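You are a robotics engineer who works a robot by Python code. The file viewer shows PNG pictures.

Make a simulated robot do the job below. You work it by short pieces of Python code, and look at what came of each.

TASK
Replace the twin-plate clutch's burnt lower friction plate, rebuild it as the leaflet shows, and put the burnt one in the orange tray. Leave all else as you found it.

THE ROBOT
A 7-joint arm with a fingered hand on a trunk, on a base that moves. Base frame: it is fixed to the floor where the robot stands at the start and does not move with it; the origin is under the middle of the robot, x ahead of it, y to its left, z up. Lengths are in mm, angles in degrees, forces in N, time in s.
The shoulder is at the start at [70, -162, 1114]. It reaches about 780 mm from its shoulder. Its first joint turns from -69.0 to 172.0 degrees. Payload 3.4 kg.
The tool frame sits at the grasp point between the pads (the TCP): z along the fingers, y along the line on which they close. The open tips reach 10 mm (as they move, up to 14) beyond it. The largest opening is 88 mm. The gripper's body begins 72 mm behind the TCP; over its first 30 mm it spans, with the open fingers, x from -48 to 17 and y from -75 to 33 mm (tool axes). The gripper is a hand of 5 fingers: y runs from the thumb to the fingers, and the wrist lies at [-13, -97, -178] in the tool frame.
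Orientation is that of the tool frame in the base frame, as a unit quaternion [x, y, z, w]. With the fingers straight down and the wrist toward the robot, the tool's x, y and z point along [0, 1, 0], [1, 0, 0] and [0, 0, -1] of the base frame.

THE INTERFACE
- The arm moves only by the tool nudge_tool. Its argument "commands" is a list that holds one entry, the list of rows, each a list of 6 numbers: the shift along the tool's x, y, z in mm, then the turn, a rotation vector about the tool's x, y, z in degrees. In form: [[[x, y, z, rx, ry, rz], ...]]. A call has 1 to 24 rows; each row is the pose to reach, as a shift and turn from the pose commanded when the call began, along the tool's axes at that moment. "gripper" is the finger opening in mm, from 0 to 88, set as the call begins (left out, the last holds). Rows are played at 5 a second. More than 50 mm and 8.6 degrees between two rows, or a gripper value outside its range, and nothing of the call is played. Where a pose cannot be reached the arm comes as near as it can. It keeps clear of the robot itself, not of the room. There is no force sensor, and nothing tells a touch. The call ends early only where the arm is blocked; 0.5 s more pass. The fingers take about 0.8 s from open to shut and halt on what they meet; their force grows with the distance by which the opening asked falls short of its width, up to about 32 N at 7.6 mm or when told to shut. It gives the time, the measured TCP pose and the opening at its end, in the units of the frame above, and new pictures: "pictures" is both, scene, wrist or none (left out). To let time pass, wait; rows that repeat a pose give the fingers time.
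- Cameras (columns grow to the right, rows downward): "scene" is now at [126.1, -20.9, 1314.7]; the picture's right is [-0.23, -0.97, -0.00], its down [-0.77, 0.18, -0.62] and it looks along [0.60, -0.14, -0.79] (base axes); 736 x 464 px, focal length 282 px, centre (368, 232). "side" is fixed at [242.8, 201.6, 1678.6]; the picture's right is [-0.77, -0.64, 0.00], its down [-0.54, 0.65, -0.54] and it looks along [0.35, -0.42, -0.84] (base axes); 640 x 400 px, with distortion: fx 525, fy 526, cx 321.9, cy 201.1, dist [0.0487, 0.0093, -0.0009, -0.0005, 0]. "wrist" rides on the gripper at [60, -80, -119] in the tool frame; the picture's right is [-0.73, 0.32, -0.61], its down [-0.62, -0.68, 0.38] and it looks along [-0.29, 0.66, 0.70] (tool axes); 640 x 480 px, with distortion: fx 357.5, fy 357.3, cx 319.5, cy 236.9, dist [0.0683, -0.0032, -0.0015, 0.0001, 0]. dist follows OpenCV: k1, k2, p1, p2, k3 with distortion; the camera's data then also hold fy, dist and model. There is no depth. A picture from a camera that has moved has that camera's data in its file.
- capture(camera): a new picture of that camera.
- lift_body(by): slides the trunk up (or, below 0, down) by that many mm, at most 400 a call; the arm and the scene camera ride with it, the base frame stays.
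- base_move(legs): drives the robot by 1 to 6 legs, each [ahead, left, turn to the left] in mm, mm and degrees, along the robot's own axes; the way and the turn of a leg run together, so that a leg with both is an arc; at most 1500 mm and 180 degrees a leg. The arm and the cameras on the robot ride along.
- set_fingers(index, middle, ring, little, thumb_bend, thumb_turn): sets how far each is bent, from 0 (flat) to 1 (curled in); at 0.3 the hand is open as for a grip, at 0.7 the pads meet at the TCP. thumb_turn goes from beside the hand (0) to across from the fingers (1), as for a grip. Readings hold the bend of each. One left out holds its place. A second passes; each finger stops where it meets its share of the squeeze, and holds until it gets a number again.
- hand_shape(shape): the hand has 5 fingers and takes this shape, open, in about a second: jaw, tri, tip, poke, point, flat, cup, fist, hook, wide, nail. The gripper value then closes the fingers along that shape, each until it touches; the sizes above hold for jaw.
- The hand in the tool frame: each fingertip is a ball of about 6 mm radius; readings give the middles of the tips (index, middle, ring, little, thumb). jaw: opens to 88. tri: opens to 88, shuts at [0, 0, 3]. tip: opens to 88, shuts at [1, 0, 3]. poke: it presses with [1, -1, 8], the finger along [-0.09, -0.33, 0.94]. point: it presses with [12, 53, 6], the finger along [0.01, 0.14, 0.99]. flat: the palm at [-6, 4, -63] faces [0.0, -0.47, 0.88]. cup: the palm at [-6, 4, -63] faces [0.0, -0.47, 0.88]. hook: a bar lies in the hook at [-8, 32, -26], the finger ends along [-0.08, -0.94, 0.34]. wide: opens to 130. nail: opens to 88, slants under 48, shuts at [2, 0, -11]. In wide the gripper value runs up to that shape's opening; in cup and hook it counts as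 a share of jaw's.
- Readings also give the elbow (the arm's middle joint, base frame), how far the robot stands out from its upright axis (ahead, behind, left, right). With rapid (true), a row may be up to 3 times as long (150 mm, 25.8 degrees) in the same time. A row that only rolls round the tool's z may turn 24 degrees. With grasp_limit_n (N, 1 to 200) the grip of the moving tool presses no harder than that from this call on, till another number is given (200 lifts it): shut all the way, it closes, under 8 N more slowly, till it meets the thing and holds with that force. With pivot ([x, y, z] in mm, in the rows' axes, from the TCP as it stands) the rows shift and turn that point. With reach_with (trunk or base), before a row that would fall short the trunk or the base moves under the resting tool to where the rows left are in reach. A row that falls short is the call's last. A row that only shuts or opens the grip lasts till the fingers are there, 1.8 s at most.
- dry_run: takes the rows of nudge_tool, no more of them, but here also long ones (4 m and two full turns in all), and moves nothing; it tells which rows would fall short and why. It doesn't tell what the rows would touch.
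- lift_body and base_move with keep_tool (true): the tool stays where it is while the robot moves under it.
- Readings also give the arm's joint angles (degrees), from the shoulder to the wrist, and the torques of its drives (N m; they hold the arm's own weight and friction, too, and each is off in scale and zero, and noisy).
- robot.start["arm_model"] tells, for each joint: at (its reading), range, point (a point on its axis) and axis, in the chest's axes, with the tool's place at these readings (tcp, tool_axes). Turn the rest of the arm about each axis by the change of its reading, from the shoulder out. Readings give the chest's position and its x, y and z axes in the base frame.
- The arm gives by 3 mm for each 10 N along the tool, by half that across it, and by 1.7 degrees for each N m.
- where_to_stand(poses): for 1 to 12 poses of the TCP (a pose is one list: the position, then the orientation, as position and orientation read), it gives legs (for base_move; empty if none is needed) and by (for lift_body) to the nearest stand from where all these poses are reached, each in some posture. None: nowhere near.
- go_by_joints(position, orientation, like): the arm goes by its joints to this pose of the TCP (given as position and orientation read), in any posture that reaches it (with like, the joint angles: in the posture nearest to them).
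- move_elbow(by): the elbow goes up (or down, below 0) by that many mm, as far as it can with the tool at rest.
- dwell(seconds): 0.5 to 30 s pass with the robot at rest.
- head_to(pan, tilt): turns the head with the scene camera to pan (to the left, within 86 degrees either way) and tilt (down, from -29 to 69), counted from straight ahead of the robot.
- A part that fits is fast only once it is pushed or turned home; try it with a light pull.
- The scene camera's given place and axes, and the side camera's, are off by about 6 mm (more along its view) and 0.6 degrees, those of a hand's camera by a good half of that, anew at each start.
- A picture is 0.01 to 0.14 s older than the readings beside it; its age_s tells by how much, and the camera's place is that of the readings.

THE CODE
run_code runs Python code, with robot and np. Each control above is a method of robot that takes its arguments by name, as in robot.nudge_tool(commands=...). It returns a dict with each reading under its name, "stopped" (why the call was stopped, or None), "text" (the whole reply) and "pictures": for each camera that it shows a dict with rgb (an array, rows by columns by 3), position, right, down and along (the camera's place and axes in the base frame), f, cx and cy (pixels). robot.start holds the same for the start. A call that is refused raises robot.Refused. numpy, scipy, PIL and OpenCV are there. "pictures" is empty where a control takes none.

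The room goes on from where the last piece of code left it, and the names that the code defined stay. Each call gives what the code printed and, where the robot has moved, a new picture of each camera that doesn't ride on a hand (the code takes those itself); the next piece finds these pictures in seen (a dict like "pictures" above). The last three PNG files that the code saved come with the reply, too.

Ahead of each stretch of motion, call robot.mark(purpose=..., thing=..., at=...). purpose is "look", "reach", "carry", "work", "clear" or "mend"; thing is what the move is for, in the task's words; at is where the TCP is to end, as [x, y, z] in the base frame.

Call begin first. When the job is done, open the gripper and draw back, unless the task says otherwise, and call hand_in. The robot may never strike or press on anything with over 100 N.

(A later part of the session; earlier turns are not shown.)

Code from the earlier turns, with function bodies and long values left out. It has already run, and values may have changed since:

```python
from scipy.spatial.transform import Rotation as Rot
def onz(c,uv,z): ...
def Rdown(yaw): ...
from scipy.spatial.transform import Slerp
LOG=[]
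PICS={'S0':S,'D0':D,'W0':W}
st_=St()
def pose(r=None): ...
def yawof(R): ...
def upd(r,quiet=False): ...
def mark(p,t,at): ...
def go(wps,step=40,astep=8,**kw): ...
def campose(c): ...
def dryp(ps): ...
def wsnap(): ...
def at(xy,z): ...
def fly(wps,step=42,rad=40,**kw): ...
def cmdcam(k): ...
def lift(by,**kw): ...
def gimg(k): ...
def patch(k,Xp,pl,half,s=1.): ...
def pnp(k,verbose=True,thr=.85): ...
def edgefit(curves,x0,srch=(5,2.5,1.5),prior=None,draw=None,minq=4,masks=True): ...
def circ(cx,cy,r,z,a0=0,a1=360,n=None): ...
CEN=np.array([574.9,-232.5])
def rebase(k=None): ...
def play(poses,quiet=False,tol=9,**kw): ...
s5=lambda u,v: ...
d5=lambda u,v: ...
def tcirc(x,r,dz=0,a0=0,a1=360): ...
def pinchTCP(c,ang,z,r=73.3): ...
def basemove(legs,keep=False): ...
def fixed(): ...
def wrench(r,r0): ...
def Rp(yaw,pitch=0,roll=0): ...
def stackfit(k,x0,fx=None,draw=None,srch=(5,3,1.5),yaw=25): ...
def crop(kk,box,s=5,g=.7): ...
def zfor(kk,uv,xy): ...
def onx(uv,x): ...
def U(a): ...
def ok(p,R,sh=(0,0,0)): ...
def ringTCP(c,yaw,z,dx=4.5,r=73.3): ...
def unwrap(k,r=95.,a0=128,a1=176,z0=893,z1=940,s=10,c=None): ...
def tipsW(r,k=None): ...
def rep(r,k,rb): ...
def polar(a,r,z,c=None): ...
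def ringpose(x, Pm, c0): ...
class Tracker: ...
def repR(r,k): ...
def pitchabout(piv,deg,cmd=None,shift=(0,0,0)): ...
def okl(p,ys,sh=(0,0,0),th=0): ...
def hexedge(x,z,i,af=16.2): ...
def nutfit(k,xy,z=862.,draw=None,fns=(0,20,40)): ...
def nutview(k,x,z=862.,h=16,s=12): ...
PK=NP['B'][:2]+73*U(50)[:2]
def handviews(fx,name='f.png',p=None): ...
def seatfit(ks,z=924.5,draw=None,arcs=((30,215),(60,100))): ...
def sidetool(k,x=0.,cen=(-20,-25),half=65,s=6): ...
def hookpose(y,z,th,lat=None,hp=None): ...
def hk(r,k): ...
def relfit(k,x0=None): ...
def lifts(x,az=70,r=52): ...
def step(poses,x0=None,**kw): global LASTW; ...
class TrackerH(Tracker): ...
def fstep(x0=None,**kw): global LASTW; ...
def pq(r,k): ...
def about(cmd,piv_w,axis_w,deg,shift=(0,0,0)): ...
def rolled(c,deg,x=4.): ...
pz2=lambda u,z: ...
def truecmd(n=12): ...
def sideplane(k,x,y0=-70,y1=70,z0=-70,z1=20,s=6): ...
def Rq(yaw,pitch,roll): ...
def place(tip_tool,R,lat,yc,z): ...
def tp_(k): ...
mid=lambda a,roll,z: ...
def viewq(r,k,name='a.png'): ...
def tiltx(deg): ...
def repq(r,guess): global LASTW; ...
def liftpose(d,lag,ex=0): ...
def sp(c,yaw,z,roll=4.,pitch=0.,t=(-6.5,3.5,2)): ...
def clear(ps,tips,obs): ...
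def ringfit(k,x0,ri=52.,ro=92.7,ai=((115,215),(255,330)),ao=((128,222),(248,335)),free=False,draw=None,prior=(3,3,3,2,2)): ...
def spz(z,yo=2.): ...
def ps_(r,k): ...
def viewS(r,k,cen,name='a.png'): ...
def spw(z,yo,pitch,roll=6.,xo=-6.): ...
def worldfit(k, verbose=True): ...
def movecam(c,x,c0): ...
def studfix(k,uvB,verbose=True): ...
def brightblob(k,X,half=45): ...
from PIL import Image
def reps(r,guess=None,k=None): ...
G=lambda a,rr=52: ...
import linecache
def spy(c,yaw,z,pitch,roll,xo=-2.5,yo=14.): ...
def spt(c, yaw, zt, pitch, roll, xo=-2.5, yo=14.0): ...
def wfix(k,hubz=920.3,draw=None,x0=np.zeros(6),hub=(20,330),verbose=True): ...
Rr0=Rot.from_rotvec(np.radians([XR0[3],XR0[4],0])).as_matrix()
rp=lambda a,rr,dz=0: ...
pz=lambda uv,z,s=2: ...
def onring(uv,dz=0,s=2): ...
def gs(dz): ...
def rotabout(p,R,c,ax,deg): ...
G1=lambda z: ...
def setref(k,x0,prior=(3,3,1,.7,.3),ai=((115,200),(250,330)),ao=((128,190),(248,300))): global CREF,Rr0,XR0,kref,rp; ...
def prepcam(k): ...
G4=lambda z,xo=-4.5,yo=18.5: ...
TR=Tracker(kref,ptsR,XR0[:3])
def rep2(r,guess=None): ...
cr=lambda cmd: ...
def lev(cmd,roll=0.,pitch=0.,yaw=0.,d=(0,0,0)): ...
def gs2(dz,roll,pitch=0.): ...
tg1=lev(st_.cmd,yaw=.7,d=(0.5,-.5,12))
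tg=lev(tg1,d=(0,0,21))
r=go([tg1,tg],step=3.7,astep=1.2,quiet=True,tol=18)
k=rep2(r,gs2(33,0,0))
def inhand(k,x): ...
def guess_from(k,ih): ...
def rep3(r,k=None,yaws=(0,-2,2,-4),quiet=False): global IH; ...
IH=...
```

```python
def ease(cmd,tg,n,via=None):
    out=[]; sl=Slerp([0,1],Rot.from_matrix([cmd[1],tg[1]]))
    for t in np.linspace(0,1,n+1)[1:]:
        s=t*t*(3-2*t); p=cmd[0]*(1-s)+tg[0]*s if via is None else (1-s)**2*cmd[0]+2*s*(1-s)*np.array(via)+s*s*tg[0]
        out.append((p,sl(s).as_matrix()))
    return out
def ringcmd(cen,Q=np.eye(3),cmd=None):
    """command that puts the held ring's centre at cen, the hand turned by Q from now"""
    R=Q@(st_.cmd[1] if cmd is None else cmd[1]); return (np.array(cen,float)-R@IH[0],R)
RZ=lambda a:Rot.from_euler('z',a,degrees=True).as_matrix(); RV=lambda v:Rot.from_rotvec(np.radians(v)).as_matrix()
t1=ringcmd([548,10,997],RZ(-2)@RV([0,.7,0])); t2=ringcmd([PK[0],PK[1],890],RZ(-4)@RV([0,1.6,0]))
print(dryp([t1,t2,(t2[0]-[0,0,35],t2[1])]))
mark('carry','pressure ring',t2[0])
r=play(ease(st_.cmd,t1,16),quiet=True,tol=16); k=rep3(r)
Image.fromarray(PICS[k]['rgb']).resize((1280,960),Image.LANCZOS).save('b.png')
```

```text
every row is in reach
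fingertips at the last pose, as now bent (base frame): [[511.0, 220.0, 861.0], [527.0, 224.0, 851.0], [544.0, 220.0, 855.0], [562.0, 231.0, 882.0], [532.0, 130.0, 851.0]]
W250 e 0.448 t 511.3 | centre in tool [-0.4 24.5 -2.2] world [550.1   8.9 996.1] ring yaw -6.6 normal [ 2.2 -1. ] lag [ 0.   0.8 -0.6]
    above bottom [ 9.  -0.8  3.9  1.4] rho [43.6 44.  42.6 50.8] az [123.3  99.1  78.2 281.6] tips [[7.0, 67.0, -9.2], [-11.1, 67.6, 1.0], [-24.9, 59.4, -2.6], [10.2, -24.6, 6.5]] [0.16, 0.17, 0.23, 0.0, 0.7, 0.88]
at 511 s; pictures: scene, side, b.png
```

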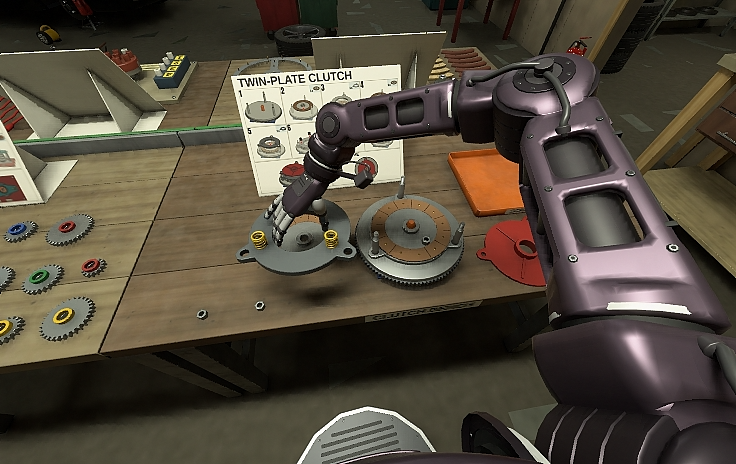

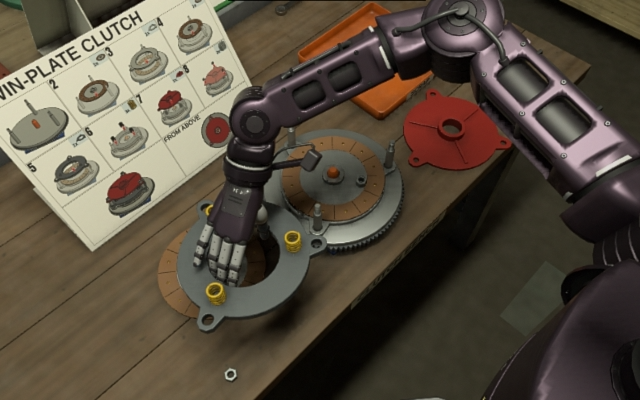

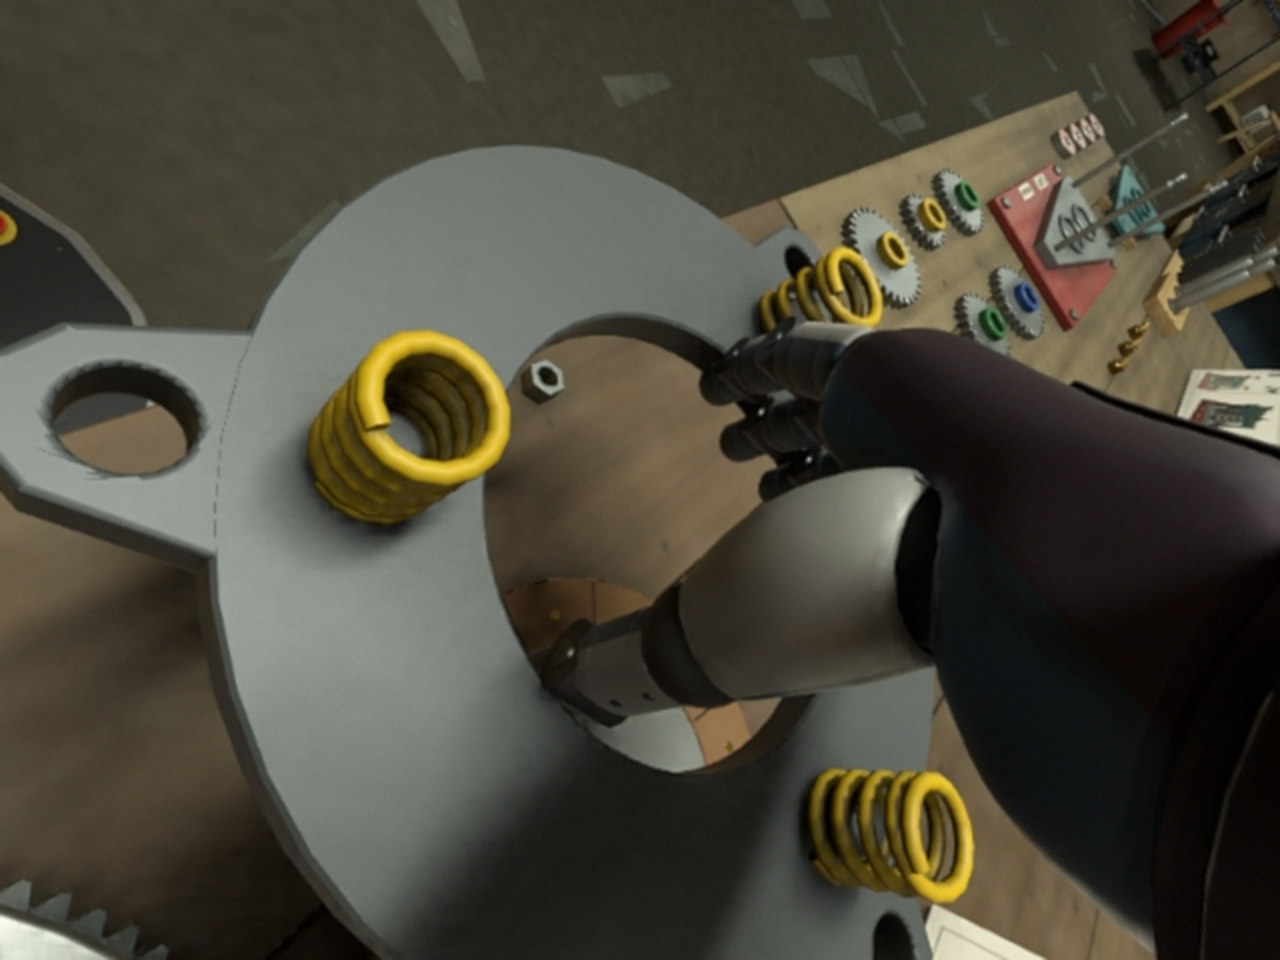

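```python
IH=(np.array([-.1,22.9,-1.8]),IH[1])
pnp(k); print('nut B',onz(PICS[k],np.array([545,376])/2,862), 'hand-frame check', campose(PICS[k])[0]-PICS[k]['tp'])
r=play(ease(st_.cmd,t2,15,via=(st_.cmd[0]+t2[0])/2+[0,15,22]),quiet=True,tol=16); k=wsnap(); pnp(k); rb=r
print(r['fingertips'],r['bend']); p,R=campose(PICS[k]); print('ring centre',p+R@IH[0],'normal',np.degrees((R@IH[1])[:2,2]))
Image.fromarray(PICS[k]['rgb']).resize((1280,960),Image.LANCZOS).save('b.png')
```

```text
W250 pnp: only 1
nut B [487.81 118.2  862.  ] hand-frame check [ 2.33 -1.92 -1.26]
W251 pnp: only 0
[[7.0, 67.0, -9.2], [-11.1, 67.6, 1.0], [-24.9, 59.4, -2.6], [-45.8, 63.8, -31.3], [10.2, -24.6, 6.5]] [0.16, 0.17, 0.23, 0.0, 0.7, 0.88]
ring centre [529.78 177.32 890.91] normal [ 2.83 -1.4 ]
at 515 s; pictures: scene, side, b.png
```

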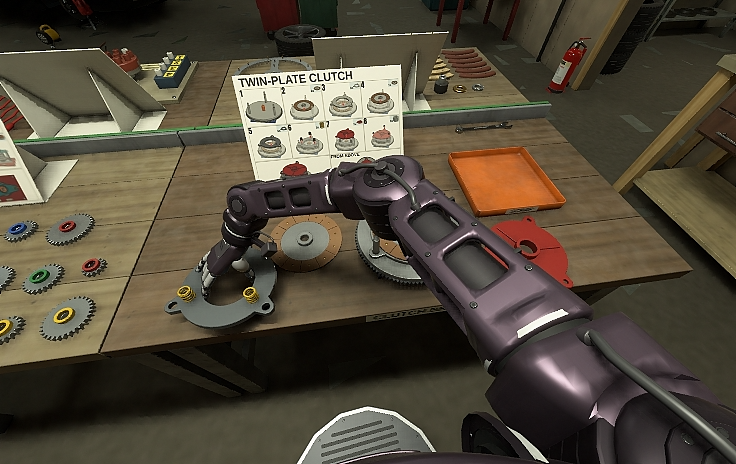

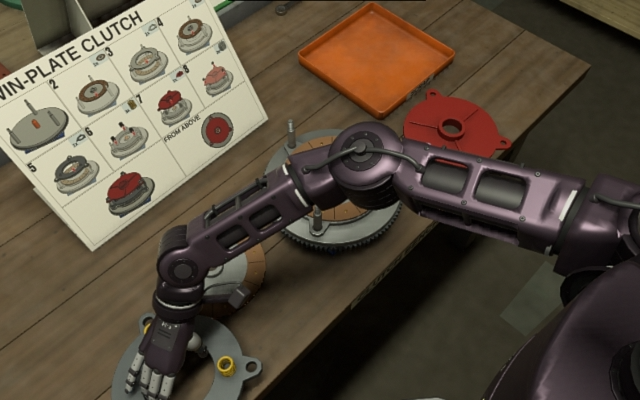

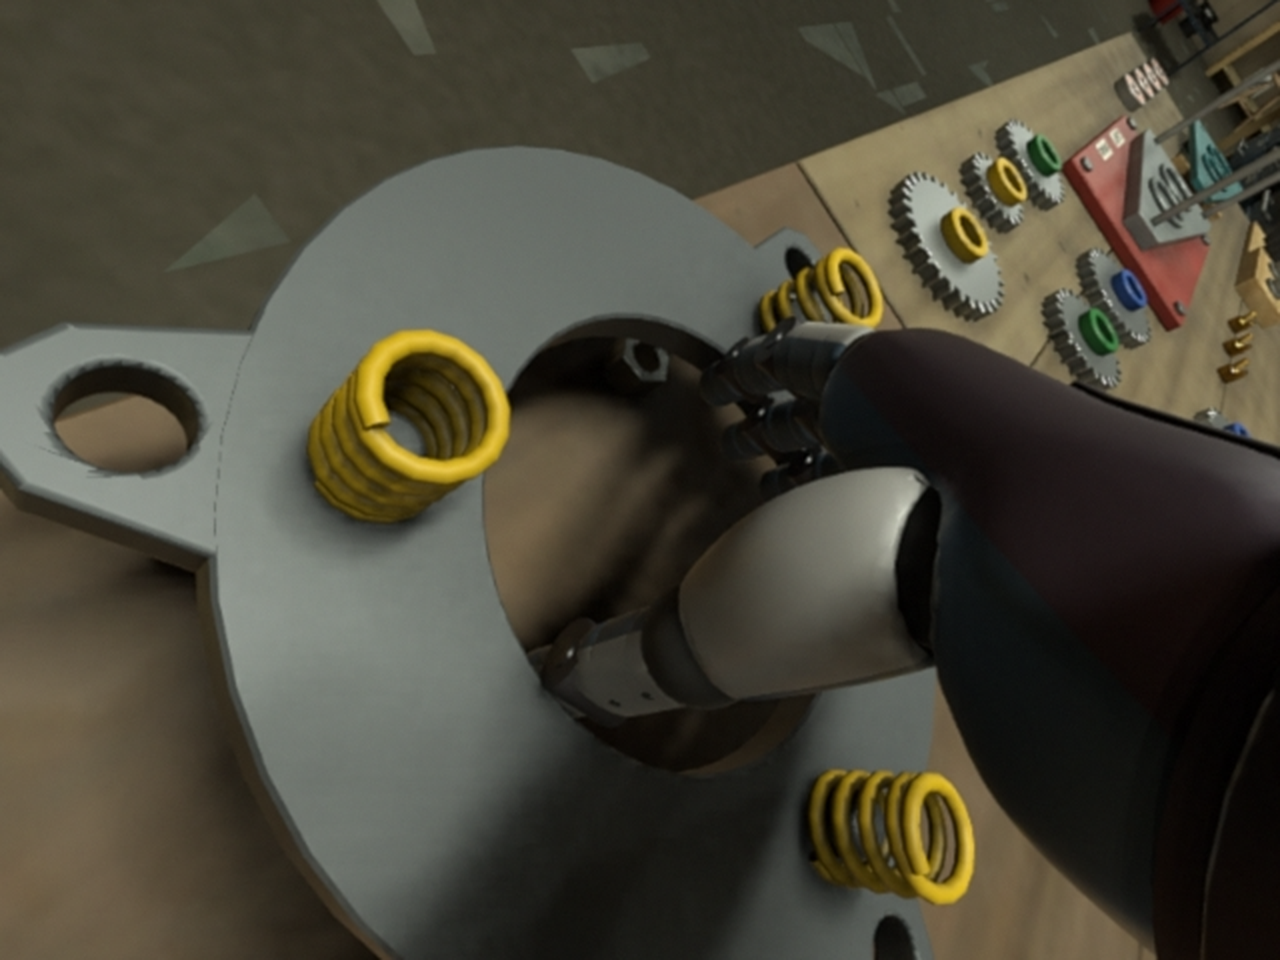

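```python
nc=onz(PICS[k],np.array([645,356])/2,862); print('nut C',nc,'r',np.linalg.norm(nc[:2]-(p+R@IH[0])[:2]))
Q=RV([-.7,1.3,0]); t3=ringcmd([PK[0]+.5,PK[1],866.5],Q); t4=(t3[0]-[0,0,8],t3[1])
r=play(ease(st_.cmd,t3,7),quiet=True,tol=16); print(np.round(wrench(r,rb)[0][:3],1),st_.cmd[0]-r['position'])
r=go([t4],step=2.7,quiet=True,tol=16); print(np.round(wrench(r,rb)[0][:3],1),st_.cmd[0]-r['position'],r['fingertips'])
k=wsnap(); p,R=campose(PICS[k]); print('ring centre',p+R@IH[0]); print(tipsW(r,k))
Image.fromarray(PICS[k]['rgb']).resize((1280,960),Image.LANCZOS).save('b.png')
```

```text
nut C [492.6  239.11 862.  ] r 72.1171252017419
[-13.2  -3.7   4.7] [ 1.38 -1.41 -1.69]
[-17.5  -5.9   2.8] [ 0.38 -0.91 -5.39] [[8.6, 67.9, -9.4], [-11.1, 67.6, 1.0], [-24.9, 59.4, -2.6], [-45.8, 63.8, -31.3], [10.2, -24.6, 6.5]]
ring centre [529.13 178.17 863.27]
[[509.2 219.8 868.7]
 [528.1 223.9 857.7]
 [543.6 219.8 861.2]
 [563.2 231.2 888.9]
 [531.4 129.2 857.9]]
at 518 s; pictures: scene, side, b.png
```

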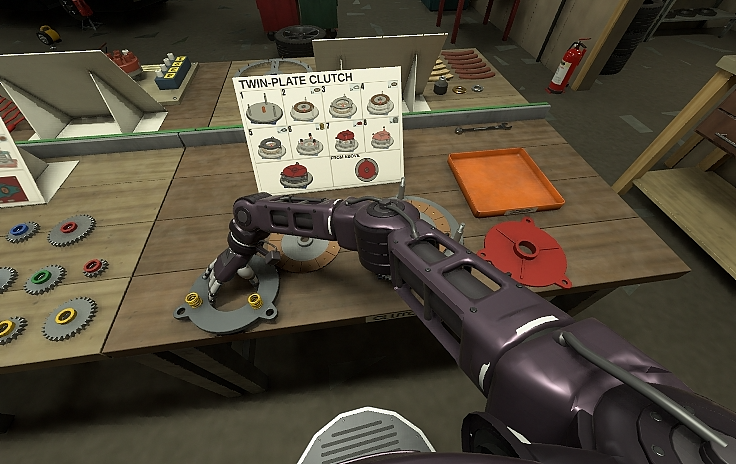

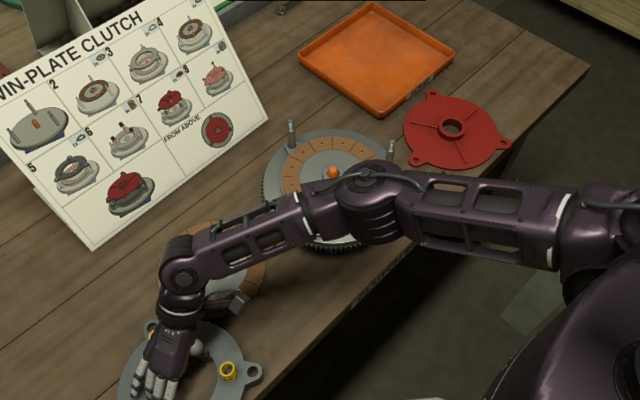

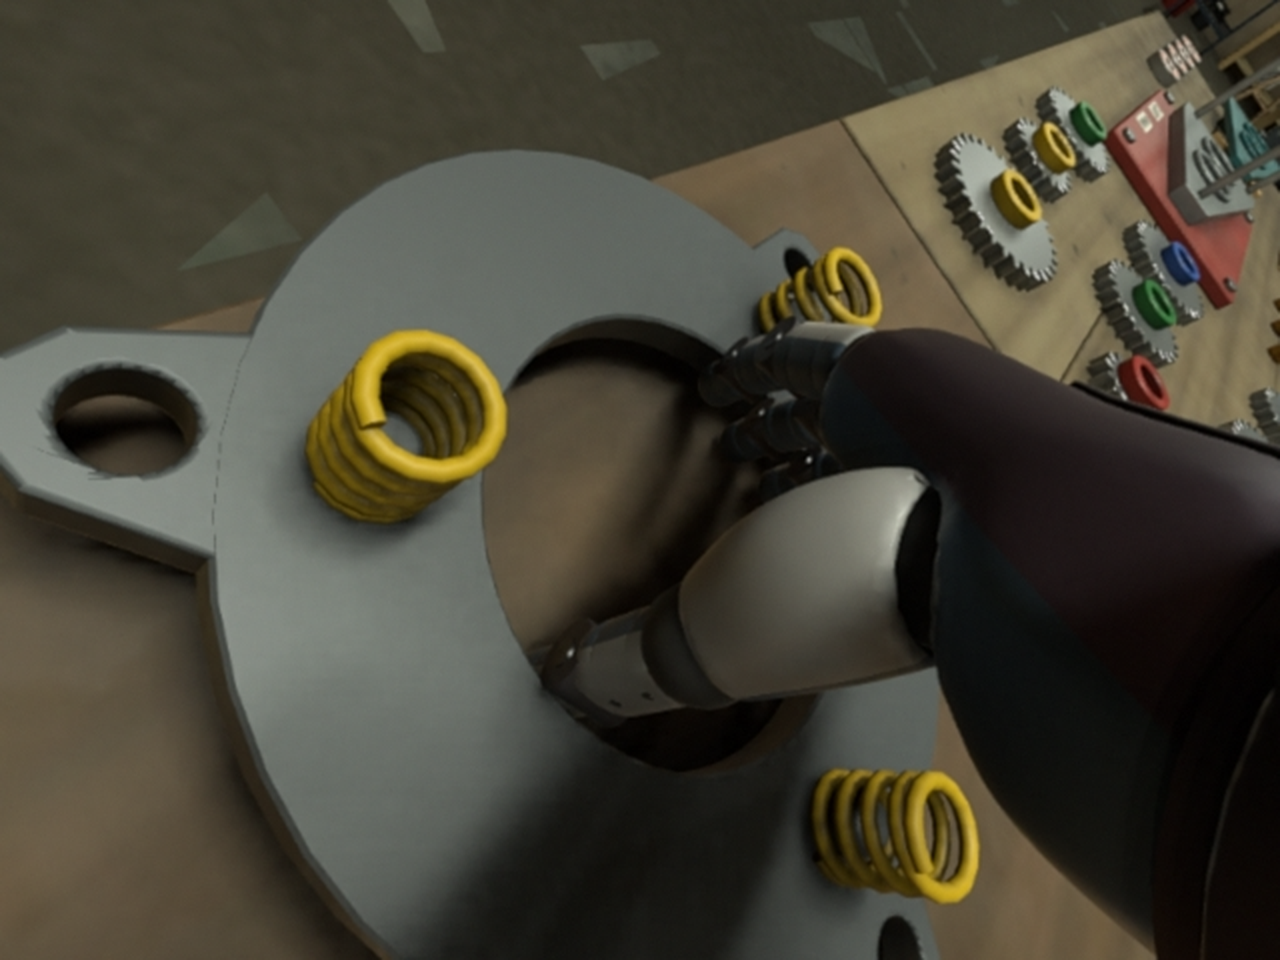

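```python
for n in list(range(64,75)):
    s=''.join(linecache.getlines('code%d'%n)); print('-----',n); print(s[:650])
ref=None
for i,L in enumerate(LOG):
    if L['time']<278 and np.linalg.norm(np.array(L['position'][:2])-CEN[:2])<14 and L['position'][2]<945:
        p,R=pose(L)
        if ref is None: ref=L
        print(i,round(L['time'],1),L['shape'],np.round(p,1),round(yawof(R)),'gap',L['finger_gap'],np.round(wrench(L,ref)[0][:3],1),np.array(L['fingertips'])[[0,1,4]].tolist())
```

```text
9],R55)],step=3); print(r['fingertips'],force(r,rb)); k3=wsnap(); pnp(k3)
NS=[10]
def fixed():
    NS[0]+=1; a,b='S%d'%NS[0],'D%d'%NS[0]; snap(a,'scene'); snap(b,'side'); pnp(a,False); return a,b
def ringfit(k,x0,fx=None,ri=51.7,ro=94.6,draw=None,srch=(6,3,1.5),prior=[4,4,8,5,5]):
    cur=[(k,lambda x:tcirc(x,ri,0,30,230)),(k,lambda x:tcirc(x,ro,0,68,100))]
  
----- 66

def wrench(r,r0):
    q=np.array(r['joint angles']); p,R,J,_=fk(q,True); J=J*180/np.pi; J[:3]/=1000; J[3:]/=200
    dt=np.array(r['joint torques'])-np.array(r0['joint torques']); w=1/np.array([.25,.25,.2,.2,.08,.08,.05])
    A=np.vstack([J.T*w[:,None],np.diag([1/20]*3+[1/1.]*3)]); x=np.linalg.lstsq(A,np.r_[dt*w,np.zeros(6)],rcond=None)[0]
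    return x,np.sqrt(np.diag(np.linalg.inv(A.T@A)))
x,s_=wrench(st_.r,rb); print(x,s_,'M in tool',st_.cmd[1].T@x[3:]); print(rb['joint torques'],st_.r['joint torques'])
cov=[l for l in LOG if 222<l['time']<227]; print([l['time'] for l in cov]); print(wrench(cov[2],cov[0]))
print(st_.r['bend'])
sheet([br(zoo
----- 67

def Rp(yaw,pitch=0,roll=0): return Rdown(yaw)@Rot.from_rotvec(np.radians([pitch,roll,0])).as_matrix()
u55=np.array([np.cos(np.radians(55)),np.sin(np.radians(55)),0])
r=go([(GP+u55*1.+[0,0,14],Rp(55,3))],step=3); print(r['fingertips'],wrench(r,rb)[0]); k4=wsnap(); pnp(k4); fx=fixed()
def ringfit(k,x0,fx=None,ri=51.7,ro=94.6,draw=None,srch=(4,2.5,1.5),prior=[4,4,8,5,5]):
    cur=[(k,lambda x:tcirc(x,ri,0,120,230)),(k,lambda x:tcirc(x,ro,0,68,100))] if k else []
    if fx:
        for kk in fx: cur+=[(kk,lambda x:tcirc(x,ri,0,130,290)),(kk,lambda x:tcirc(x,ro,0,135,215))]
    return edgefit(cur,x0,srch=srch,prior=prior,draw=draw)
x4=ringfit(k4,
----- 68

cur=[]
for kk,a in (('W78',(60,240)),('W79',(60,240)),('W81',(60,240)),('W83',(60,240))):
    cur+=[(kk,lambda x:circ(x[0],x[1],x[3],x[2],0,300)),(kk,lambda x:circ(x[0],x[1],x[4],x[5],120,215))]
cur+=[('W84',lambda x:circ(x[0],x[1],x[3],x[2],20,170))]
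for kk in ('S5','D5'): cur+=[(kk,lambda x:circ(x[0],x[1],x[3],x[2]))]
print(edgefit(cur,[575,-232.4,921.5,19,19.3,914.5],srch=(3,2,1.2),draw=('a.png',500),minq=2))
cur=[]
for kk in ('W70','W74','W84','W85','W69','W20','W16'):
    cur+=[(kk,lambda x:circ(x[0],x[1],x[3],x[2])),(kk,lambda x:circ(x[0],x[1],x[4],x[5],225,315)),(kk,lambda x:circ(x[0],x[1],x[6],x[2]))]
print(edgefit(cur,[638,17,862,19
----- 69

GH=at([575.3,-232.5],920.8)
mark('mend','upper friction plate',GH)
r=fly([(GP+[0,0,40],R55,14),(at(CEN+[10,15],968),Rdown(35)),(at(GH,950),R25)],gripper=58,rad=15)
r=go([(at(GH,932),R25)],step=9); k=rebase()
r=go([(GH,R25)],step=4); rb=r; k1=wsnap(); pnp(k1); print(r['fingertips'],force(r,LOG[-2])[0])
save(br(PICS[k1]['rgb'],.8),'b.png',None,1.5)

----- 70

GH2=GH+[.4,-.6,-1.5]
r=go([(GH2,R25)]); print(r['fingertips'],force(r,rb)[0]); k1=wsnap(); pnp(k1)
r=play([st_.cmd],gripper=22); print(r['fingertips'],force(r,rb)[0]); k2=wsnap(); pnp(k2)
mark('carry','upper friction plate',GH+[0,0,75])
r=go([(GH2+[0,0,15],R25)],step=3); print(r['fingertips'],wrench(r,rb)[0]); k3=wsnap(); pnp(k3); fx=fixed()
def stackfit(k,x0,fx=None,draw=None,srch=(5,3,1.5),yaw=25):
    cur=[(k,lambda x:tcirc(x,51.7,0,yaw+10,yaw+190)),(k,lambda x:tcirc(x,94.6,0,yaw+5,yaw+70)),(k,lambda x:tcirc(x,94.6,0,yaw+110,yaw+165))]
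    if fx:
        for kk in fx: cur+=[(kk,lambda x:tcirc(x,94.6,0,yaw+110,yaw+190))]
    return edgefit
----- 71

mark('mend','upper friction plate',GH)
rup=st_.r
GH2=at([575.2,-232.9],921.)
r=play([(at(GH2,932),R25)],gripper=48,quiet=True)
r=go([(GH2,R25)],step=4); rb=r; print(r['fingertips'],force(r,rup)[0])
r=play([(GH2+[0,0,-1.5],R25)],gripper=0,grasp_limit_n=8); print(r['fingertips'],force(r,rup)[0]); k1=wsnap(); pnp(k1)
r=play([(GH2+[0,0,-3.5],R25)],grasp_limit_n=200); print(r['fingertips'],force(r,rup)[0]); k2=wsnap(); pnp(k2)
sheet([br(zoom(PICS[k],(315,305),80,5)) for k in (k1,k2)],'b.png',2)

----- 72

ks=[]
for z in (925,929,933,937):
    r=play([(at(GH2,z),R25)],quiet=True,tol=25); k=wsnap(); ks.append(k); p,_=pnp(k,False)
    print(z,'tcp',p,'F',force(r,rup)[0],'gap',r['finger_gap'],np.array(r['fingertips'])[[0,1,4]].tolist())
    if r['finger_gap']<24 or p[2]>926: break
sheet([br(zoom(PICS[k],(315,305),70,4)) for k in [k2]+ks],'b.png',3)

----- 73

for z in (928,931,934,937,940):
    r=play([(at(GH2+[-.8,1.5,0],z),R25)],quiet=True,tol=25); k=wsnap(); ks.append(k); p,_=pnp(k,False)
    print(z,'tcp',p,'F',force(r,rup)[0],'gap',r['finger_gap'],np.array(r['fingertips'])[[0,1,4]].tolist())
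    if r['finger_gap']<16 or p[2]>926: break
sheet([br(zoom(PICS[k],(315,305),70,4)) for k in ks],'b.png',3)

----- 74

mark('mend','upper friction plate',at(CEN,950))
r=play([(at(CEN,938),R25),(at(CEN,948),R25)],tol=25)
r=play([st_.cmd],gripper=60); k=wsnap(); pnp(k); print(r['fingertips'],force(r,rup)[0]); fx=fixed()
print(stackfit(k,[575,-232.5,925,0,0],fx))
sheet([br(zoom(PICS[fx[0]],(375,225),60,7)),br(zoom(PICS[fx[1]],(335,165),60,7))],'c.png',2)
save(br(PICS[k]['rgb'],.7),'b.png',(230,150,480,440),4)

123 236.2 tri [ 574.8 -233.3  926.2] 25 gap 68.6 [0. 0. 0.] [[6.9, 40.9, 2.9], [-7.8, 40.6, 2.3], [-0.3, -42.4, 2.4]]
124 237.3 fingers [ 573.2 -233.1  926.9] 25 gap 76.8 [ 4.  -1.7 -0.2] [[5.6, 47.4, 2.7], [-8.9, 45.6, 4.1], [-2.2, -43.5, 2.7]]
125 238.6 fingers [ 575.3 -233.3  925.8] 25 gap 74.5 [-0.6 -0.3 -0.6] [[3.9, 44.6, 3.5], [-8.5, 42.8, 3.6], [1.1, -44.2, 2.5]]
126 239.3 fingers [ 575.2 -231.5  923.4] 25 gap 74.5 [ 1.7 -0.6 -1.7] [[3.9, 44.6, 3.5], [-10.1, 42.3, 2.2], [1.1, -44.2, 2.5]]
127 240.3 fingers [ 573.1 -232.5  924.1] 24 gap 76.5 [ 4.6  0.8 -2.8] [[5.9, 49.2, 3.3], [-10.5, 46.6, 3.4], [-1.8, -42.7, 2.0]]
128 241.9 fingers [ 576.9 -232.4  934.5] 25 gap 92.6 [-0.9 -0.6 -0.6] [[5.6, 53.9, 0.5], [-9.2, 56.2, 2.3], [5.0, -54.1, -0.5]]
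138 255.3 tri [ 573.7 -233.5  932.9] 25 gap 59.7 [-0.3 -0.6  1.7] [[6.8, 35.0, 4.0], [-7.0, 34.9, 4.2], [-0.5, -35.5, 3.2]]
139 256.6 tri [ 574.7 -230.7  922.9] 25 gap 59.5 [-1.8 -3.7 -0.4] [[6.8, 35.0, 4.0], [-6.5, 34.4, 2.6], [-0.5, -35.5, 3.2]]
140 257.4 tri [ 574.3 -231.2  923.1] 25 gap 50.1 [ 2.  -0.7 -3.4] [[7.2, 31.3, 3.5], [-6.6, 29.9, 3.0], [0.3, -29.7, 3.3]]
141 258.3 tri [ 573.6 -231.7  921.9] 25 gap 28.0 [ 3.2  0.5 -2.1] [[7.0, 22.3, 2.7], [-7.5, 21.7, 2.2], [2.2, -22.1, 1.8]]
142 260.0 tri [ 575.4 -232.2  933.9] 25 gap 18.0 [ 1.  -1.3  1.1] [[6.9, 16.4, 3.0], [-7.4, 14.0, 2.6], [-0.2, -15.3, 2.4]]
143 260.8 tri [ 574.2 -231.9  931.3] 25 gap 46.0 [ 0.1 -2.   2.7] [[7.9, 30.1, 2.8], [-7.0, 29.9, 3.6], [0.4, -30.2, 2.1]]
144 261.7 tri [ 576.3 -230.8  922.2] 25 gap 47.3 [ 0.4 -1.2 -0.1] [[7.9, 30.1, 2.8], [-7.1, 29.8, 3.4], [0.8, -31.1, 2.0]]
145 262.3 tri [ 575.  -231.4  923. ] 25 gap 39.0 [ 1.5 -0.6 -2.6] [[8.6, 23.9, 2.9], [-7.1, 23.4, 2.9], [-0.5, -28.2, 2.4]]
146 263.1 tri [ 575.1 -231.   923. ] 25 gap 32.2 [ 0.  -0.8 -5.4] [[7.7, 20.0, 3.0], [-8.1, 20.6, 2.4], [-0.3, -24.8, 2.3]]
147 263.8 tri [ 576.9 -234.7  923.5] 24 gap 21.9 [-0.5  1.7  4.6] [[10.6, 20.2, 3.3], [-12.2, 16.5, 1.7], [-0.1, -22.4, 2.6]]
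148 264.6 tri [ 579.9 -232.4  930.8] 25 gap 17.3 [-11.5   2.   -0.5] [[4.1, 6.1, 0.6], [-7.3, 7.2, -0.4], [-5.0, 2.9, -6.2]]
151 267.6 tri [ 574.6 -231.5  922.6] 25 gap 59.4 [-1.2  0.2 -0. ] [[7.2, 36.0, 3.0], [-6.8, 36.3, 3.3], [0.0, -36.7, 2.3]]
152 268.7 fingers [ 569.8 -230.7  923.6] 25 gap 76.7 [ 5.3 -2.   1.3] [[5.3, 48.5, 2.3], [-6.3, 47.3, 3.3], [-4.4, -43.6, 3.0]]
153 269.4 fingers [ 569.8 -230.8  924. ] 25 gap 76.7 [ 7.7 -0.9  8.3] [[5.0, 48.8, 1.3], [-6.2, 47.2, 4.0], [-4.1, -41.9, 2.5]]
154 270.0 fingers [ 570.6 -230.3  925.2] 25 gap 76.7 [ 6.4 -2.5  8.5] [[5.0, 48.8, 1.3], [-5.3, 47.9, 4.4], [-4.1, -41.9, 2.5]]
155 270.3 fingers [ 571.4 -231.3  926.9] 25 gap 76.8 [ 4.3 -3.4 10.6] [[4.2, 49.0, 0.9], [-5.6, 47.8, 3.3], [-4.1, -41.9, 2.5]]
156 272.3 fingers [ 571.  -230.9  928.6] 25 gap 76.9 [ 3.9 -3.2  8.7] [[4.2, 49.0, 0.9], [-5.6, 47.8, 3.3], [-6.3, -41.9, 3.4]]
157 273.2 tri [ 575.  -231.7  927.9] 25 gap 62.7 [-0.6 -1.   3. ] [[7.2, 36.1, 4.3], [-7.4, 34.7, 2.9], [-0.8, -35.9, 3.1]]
at 518 s; pictures: none, as the robot has not moved
```

```python
yl=list(range(-60,151,15)); print(yl)
def okl2(p,yl,sh=(0,0,0)):
    s=''
    for y in yl:
        t=dryp([(np.array(p,float)-np.array(sh),Rdown(y))])
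        s+='.' if t.startswith('every') else ('p' if 'posture' in t and 'another posture of the arm reaches' in t else 'X')
    return s
print(dryp([(np.array([720,-565,870.]),Rdown(0))]))
for sh in [(0,0,0),(50,0,0),(50,-60,0),(50,-60,-60)]:
    print(sh)
    for nm,p in [('cen',(575,-232,918)),('cen hi',(575,-232,995)),('cover',(485,-503,884)),('new',(638,16,860)),('tray',(720,-565,865)),('park',(530,178,910))]:
        print('  %-8s'%nm,okl2(p,yl,sh))
```

```text
[-60, -45, -30, -15, 0, 15, 30, 45, 60, 75, 90, 105, 120, 135, 150]
would fall short: row 1 (row 1: the arm is stretched; short by 144.0 mm and 20.0 degrees; no clear posture reaches the last pose from here; it does with the base 71.0 mm ahead and -71.0 to the left and the trunk moved by -150.0; with reach_with the robot looks for a place from which the rows are in reach)
fingertips at the last pose, as now bent (base frame): [[787.0, -557.0, 878.0], [787.0, -575.0, 868.0], [779.0, -590.0, 871.0], [784.0, -610.0, 899.0], [696.0, -555.0, 863.0]]
(0, 0, 0)
  cen      ..............X
  cen hi   .............XX
  cover    ..........XXXXX
  new      ...........XXXX
  tray     XXXXXXXXXXXXXXX
  park     XXX...........X
(50, 0, 0)
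  cen      ...............
  cen hi   ..............X
  cover    ...........XXXX
  new      .............XX
  tray     XXXXXXXXXXXXXXX
  park     XXX............
(50, -60, 0)
  cen      ...............
  cen hi   ...............
  cover    ..............p
  new      .............XX
  tray     ....XXXXXXXXXXX
  park     XXXXX........XX
(50, -60, -60)
  cen      ...............
  cen hi   ..............X
  cover    ............ppp
  new      .............XX
  tray     .....XXXXXXXXXX
  park     XXXXX.........X
at 518 s; pictures: scene, side
```

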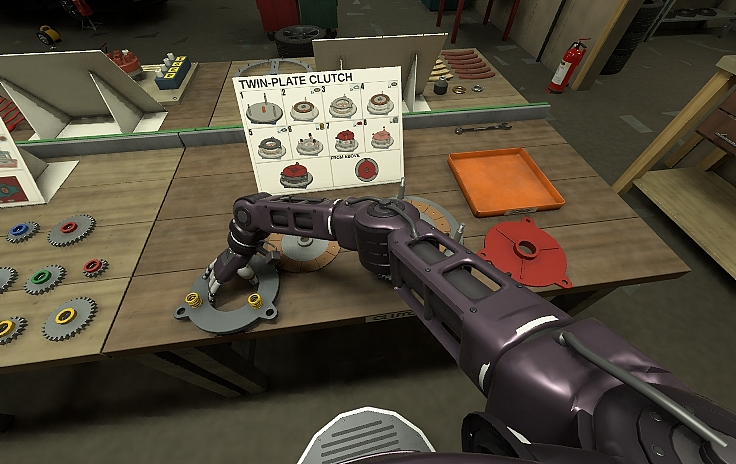

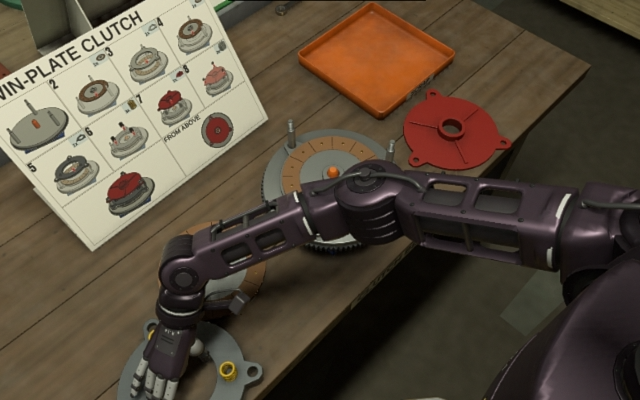

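```python
p0,R0=st_.cmd; PRGRIP=dict(cmd=st_.cmd,IH=IH)
mark('clear','pressure ring',at(p0,960))
r=play([(p0,R0),(p0+[0,0,1],R0),(p0+[0,0,7],R0),(p0+[0,0,20],R0),(p0+[0,0,45],R0),(p0+[0,-5,75],R0)],quiet=True,gripper=18,grasp_limit_n=200,tol=14)
print(r['fingertips'],r['shape']); k=wsnap(); pnp(k); fx=fixed()
Image.fromarray(PICS[k]['rgb']).resize((1280,960),Image.LANCZOS).save('b.png')
```

```text
[[0.0, 14.8, 2.2], [-7.5, -3.0, -39.9], [-20.6, -6.4, -46.7], [-30.4, -7.0, -52.5], [0.5, -15.7, 3.3]] tip
W253 pnp: only 0
at 521 s; pictures: scene, side, b.png
```

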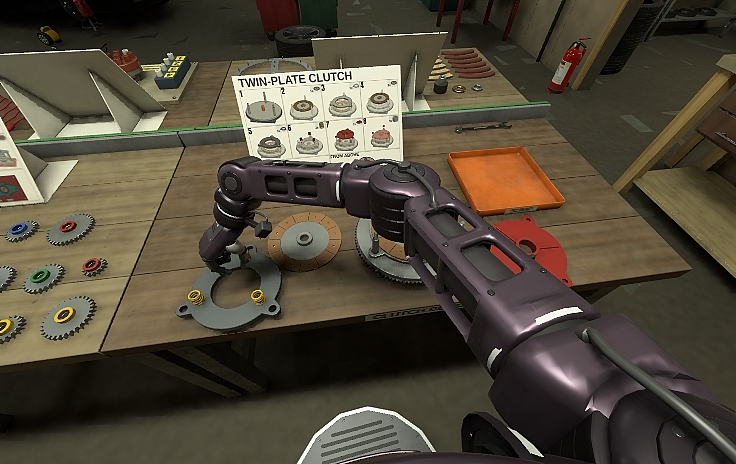

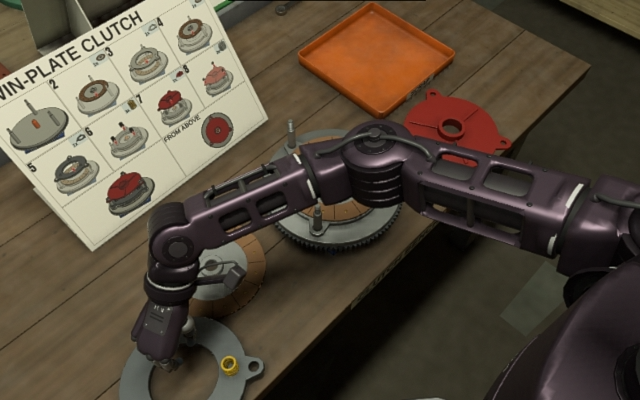

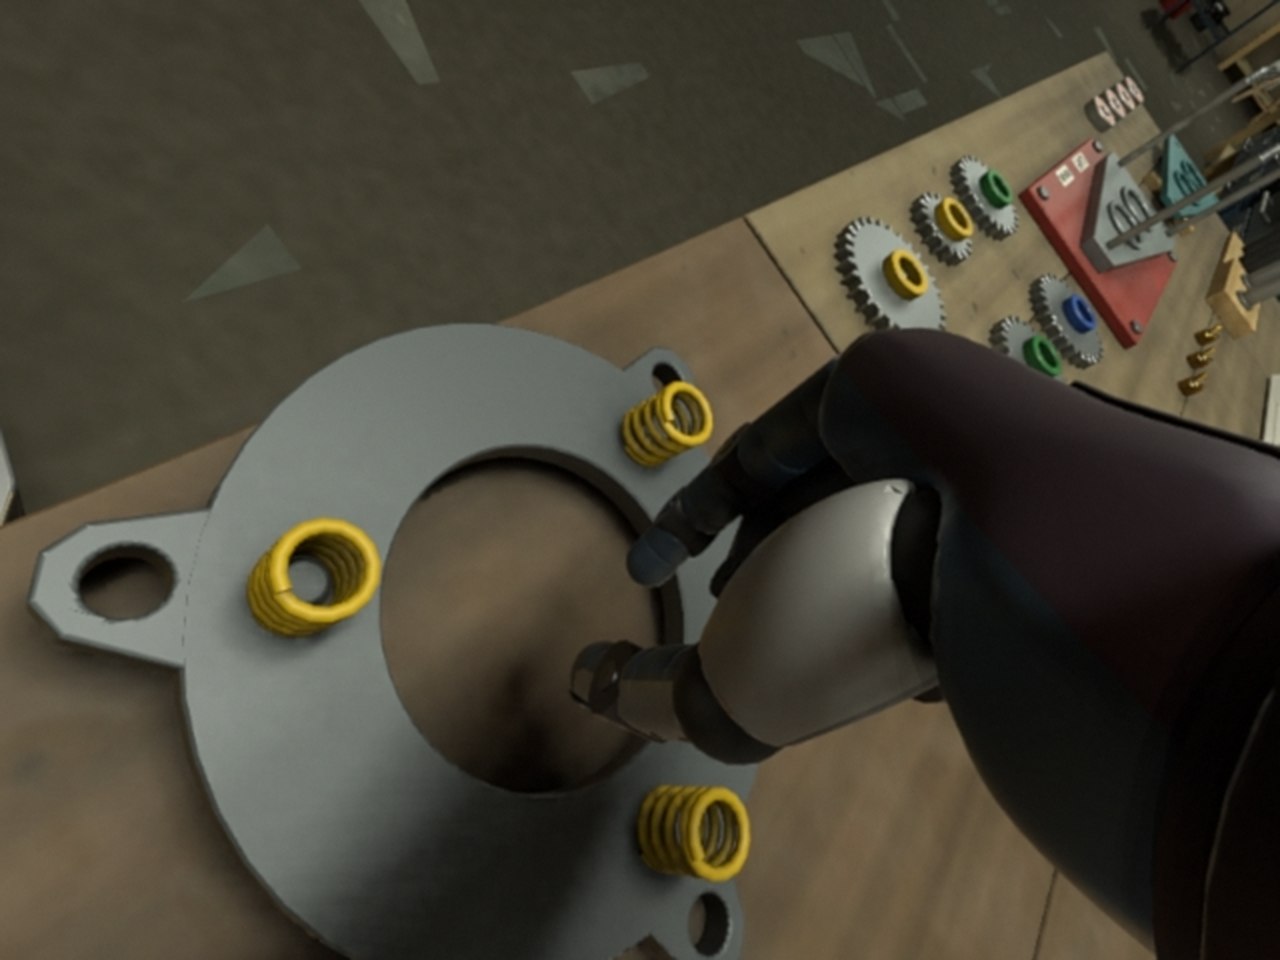

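```python
KPR=k
XPR,info=ringfit(k,[529,177,870.5,.6,4.3],ro=95,ai=((100,335),),ao=((122,212),(240,290)),prior=(4,4,1.5,.7,.4),draw=('a.png',900)); print(XPR,info)
SPR=[onz(PICS[k],np.array(u)/2,z) for u,z in (((327,570),903.5),((686,415),903),((716,833),894.5))]; print(np.round(SPR,1))
R65=Rdown(65); GH=at(CEN,921.5)
mark('reach','upper friction plate',GH)
r=upd(robot.hand_shape(shape='tri'),True); print(r['fingertips'])
r=fly([(np.array([540,40,1003.]),Rdown(92)),(at(CEN+[-8,55],1003),Rdown(72)),(at(CEN,975),R65),(at(CEN,945),R65,16)],gripper=56,rad=40,step=45)
k=wsnap(); pnp(k); print(r['fingertips']); wfix(k)
Image.fromarray(PICS[k]['rgb']).resize((1280,960),Image.LANCZOS).save('b.png')
```

```text
[533.69 173.35 866.51   1.64   4.23] 37:0.37 17:0.29 3:0.32
[[487.6 117.6 903.5]
 [515.4 235.9 903. ]
 [603.9 151.9 894.5]]
[[5.6, 47.2, 3.5], [-7.7, 44.4, 3.1], [-20.6, -6.4, -46.7], [-30.4, -7.0, -52.5], [0.1, -49.9, 1.0]]
t=525.1 p [ 574.  -231.6  945.1] yaw 64.9 z-ax [-0.2   0.16] gap 58.9 q [75.3, 59.1, -89.2, 90.0, 108.4, -49.3, -45.4]  
   err [-0.9  0.9  0.1] [ 0.16  0.2  -0.07]
W254 n 45 med 0.25 sg [0.34 0.37 0.29] tcp [ 574.43 -232.75  944.89] -cmd [-0.47 -0.25 -0.11] rot [0.11 0.3  0.01]
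[[7.1, 32.6, 3.3], [-7.2, 33.6, 4.8], [-20.6, -6.4, -46.7], [-30.4, -7.0, -52.5], [-0.3, -34.6, 3.1]]
W254 wfix [-0.67  0.05  0.23 -0.11 -0.16  0.07] 0 9:0.28 17:0.45 14:0.17 tcp-reading [ 1.1 -1.2 -0.4] tcp-cmd [ 0.2 -0.3 -0.3]
at 525 s; pictures: scene, side, a.png, b.png
```

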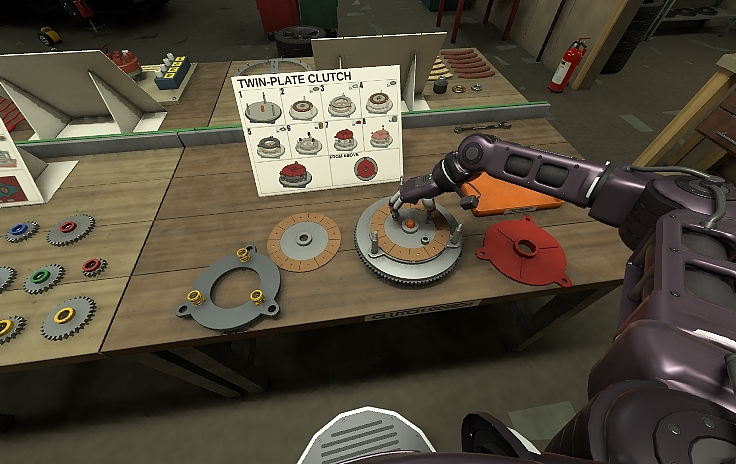

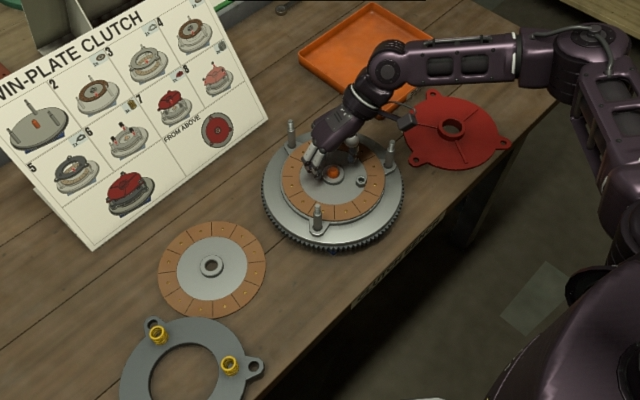

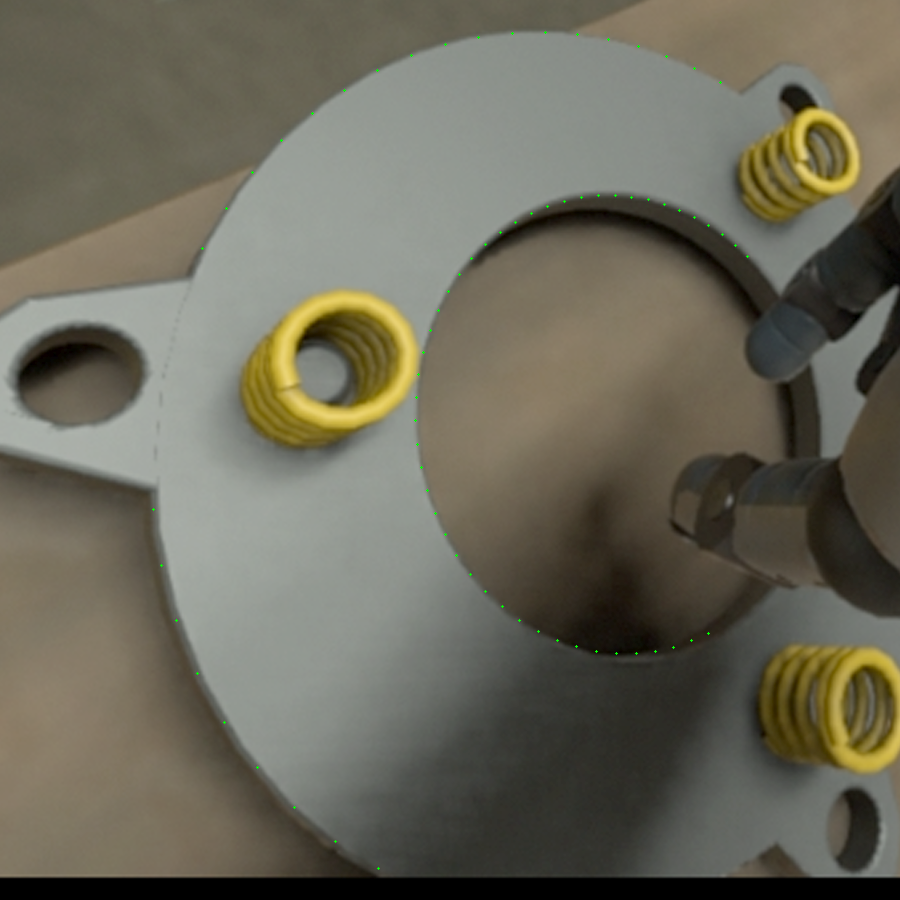

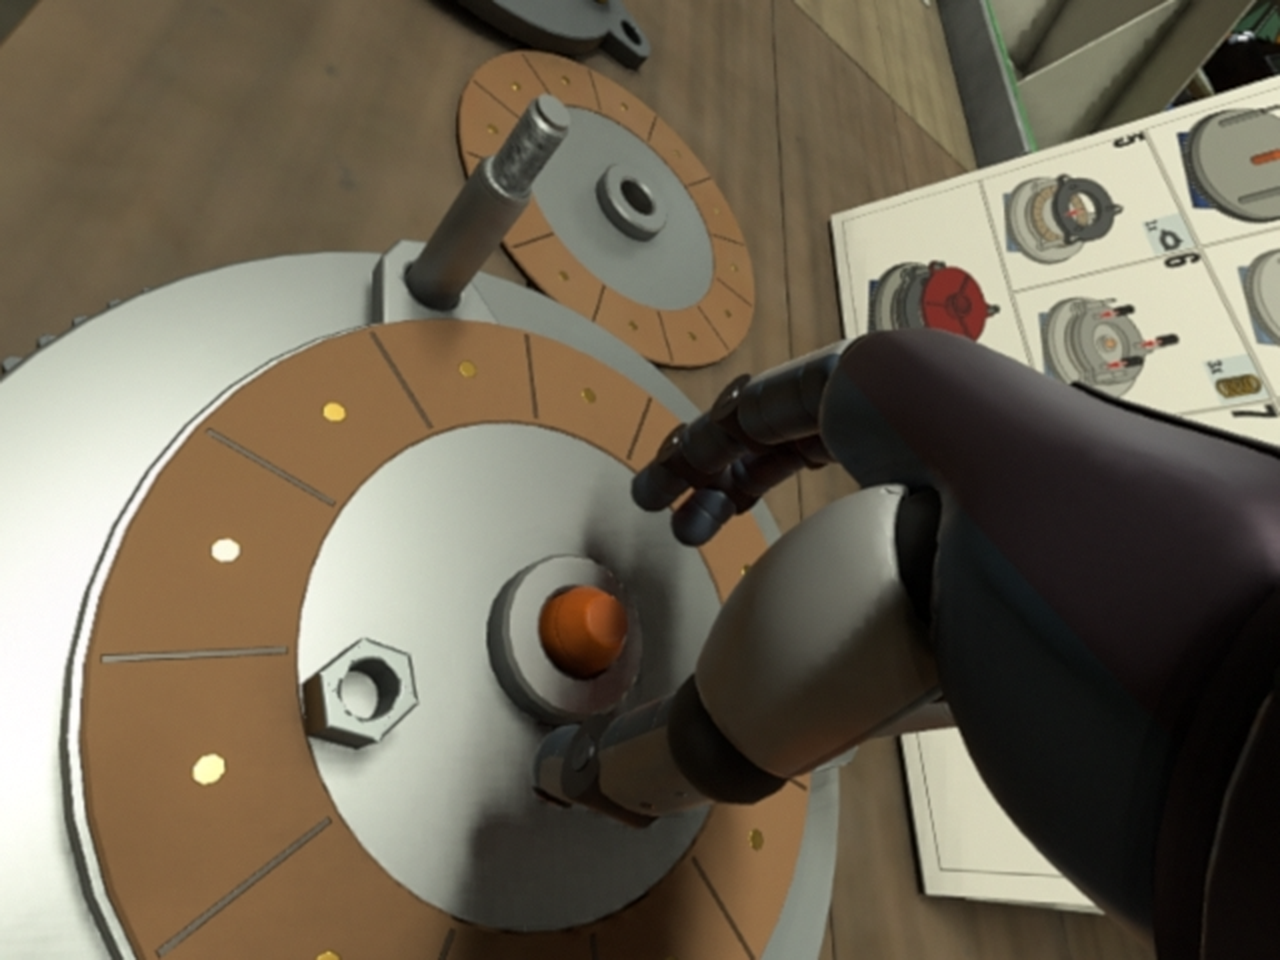

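```python
GH=at(CEN+[.2,.3],920.3)
r=go([(at(GH,927),R65)],step=9,quiet=True,gripper=50); rb=r
r=go([(GH,R65)],step=3.5,quiet=True); k=wsnap(); pnp(k); print(np.round(wrench(r,rb)[0][:3],1),tipsW(r,k)[[0,1,4]].tolist())
mark('work','upper friction plate',GH)
r=play([st_.cmd]*2,gripper=0,grasp_limit_n=13,quiet=True); k0=wsnap(); pnp(k0); print(np.round(wrench(r,rb)[0][:3],1),np.array(r['fingertips'])[[0,1,4]].tolist(),tipsW(r,k0)[[0,1,4],2])
Image.fromarray(PICS[k0]['rgb']).resize((1280,960),Image.LANCZOS).save('b.png')
```

```text
W255 n 39 med 0.20 sg [0.35 0.35 0.34] tcp [ 575.22 -232.7   922.17] -cmd [ 0.12 -0.5   1.87] rot [ 0.38  0.17 -0.02]
[ 3.5  0.1 -4.9] [[581.4, -202.4, 919.5], [594.7, -206.8, 919.9], [562.2, -262.3, 919.9]]
W256 n 39 med 0.23 sg [0.37 0.38 0.34] tcp [ 575.03 -232.41  922.2 ] -cmd [-0.07 -0.21  1.9 ] rot [ 0.    0.22 -0.06]
[ 2.6 -0.7 -4.6] [[8.3, 24.1, 3.9], [-6.4, 21.4, 2.9], [-0.1, -26.7, 2.7]] [918.3 919.2 919.5]
at 528 s; pictures: scene, side, b.png
```

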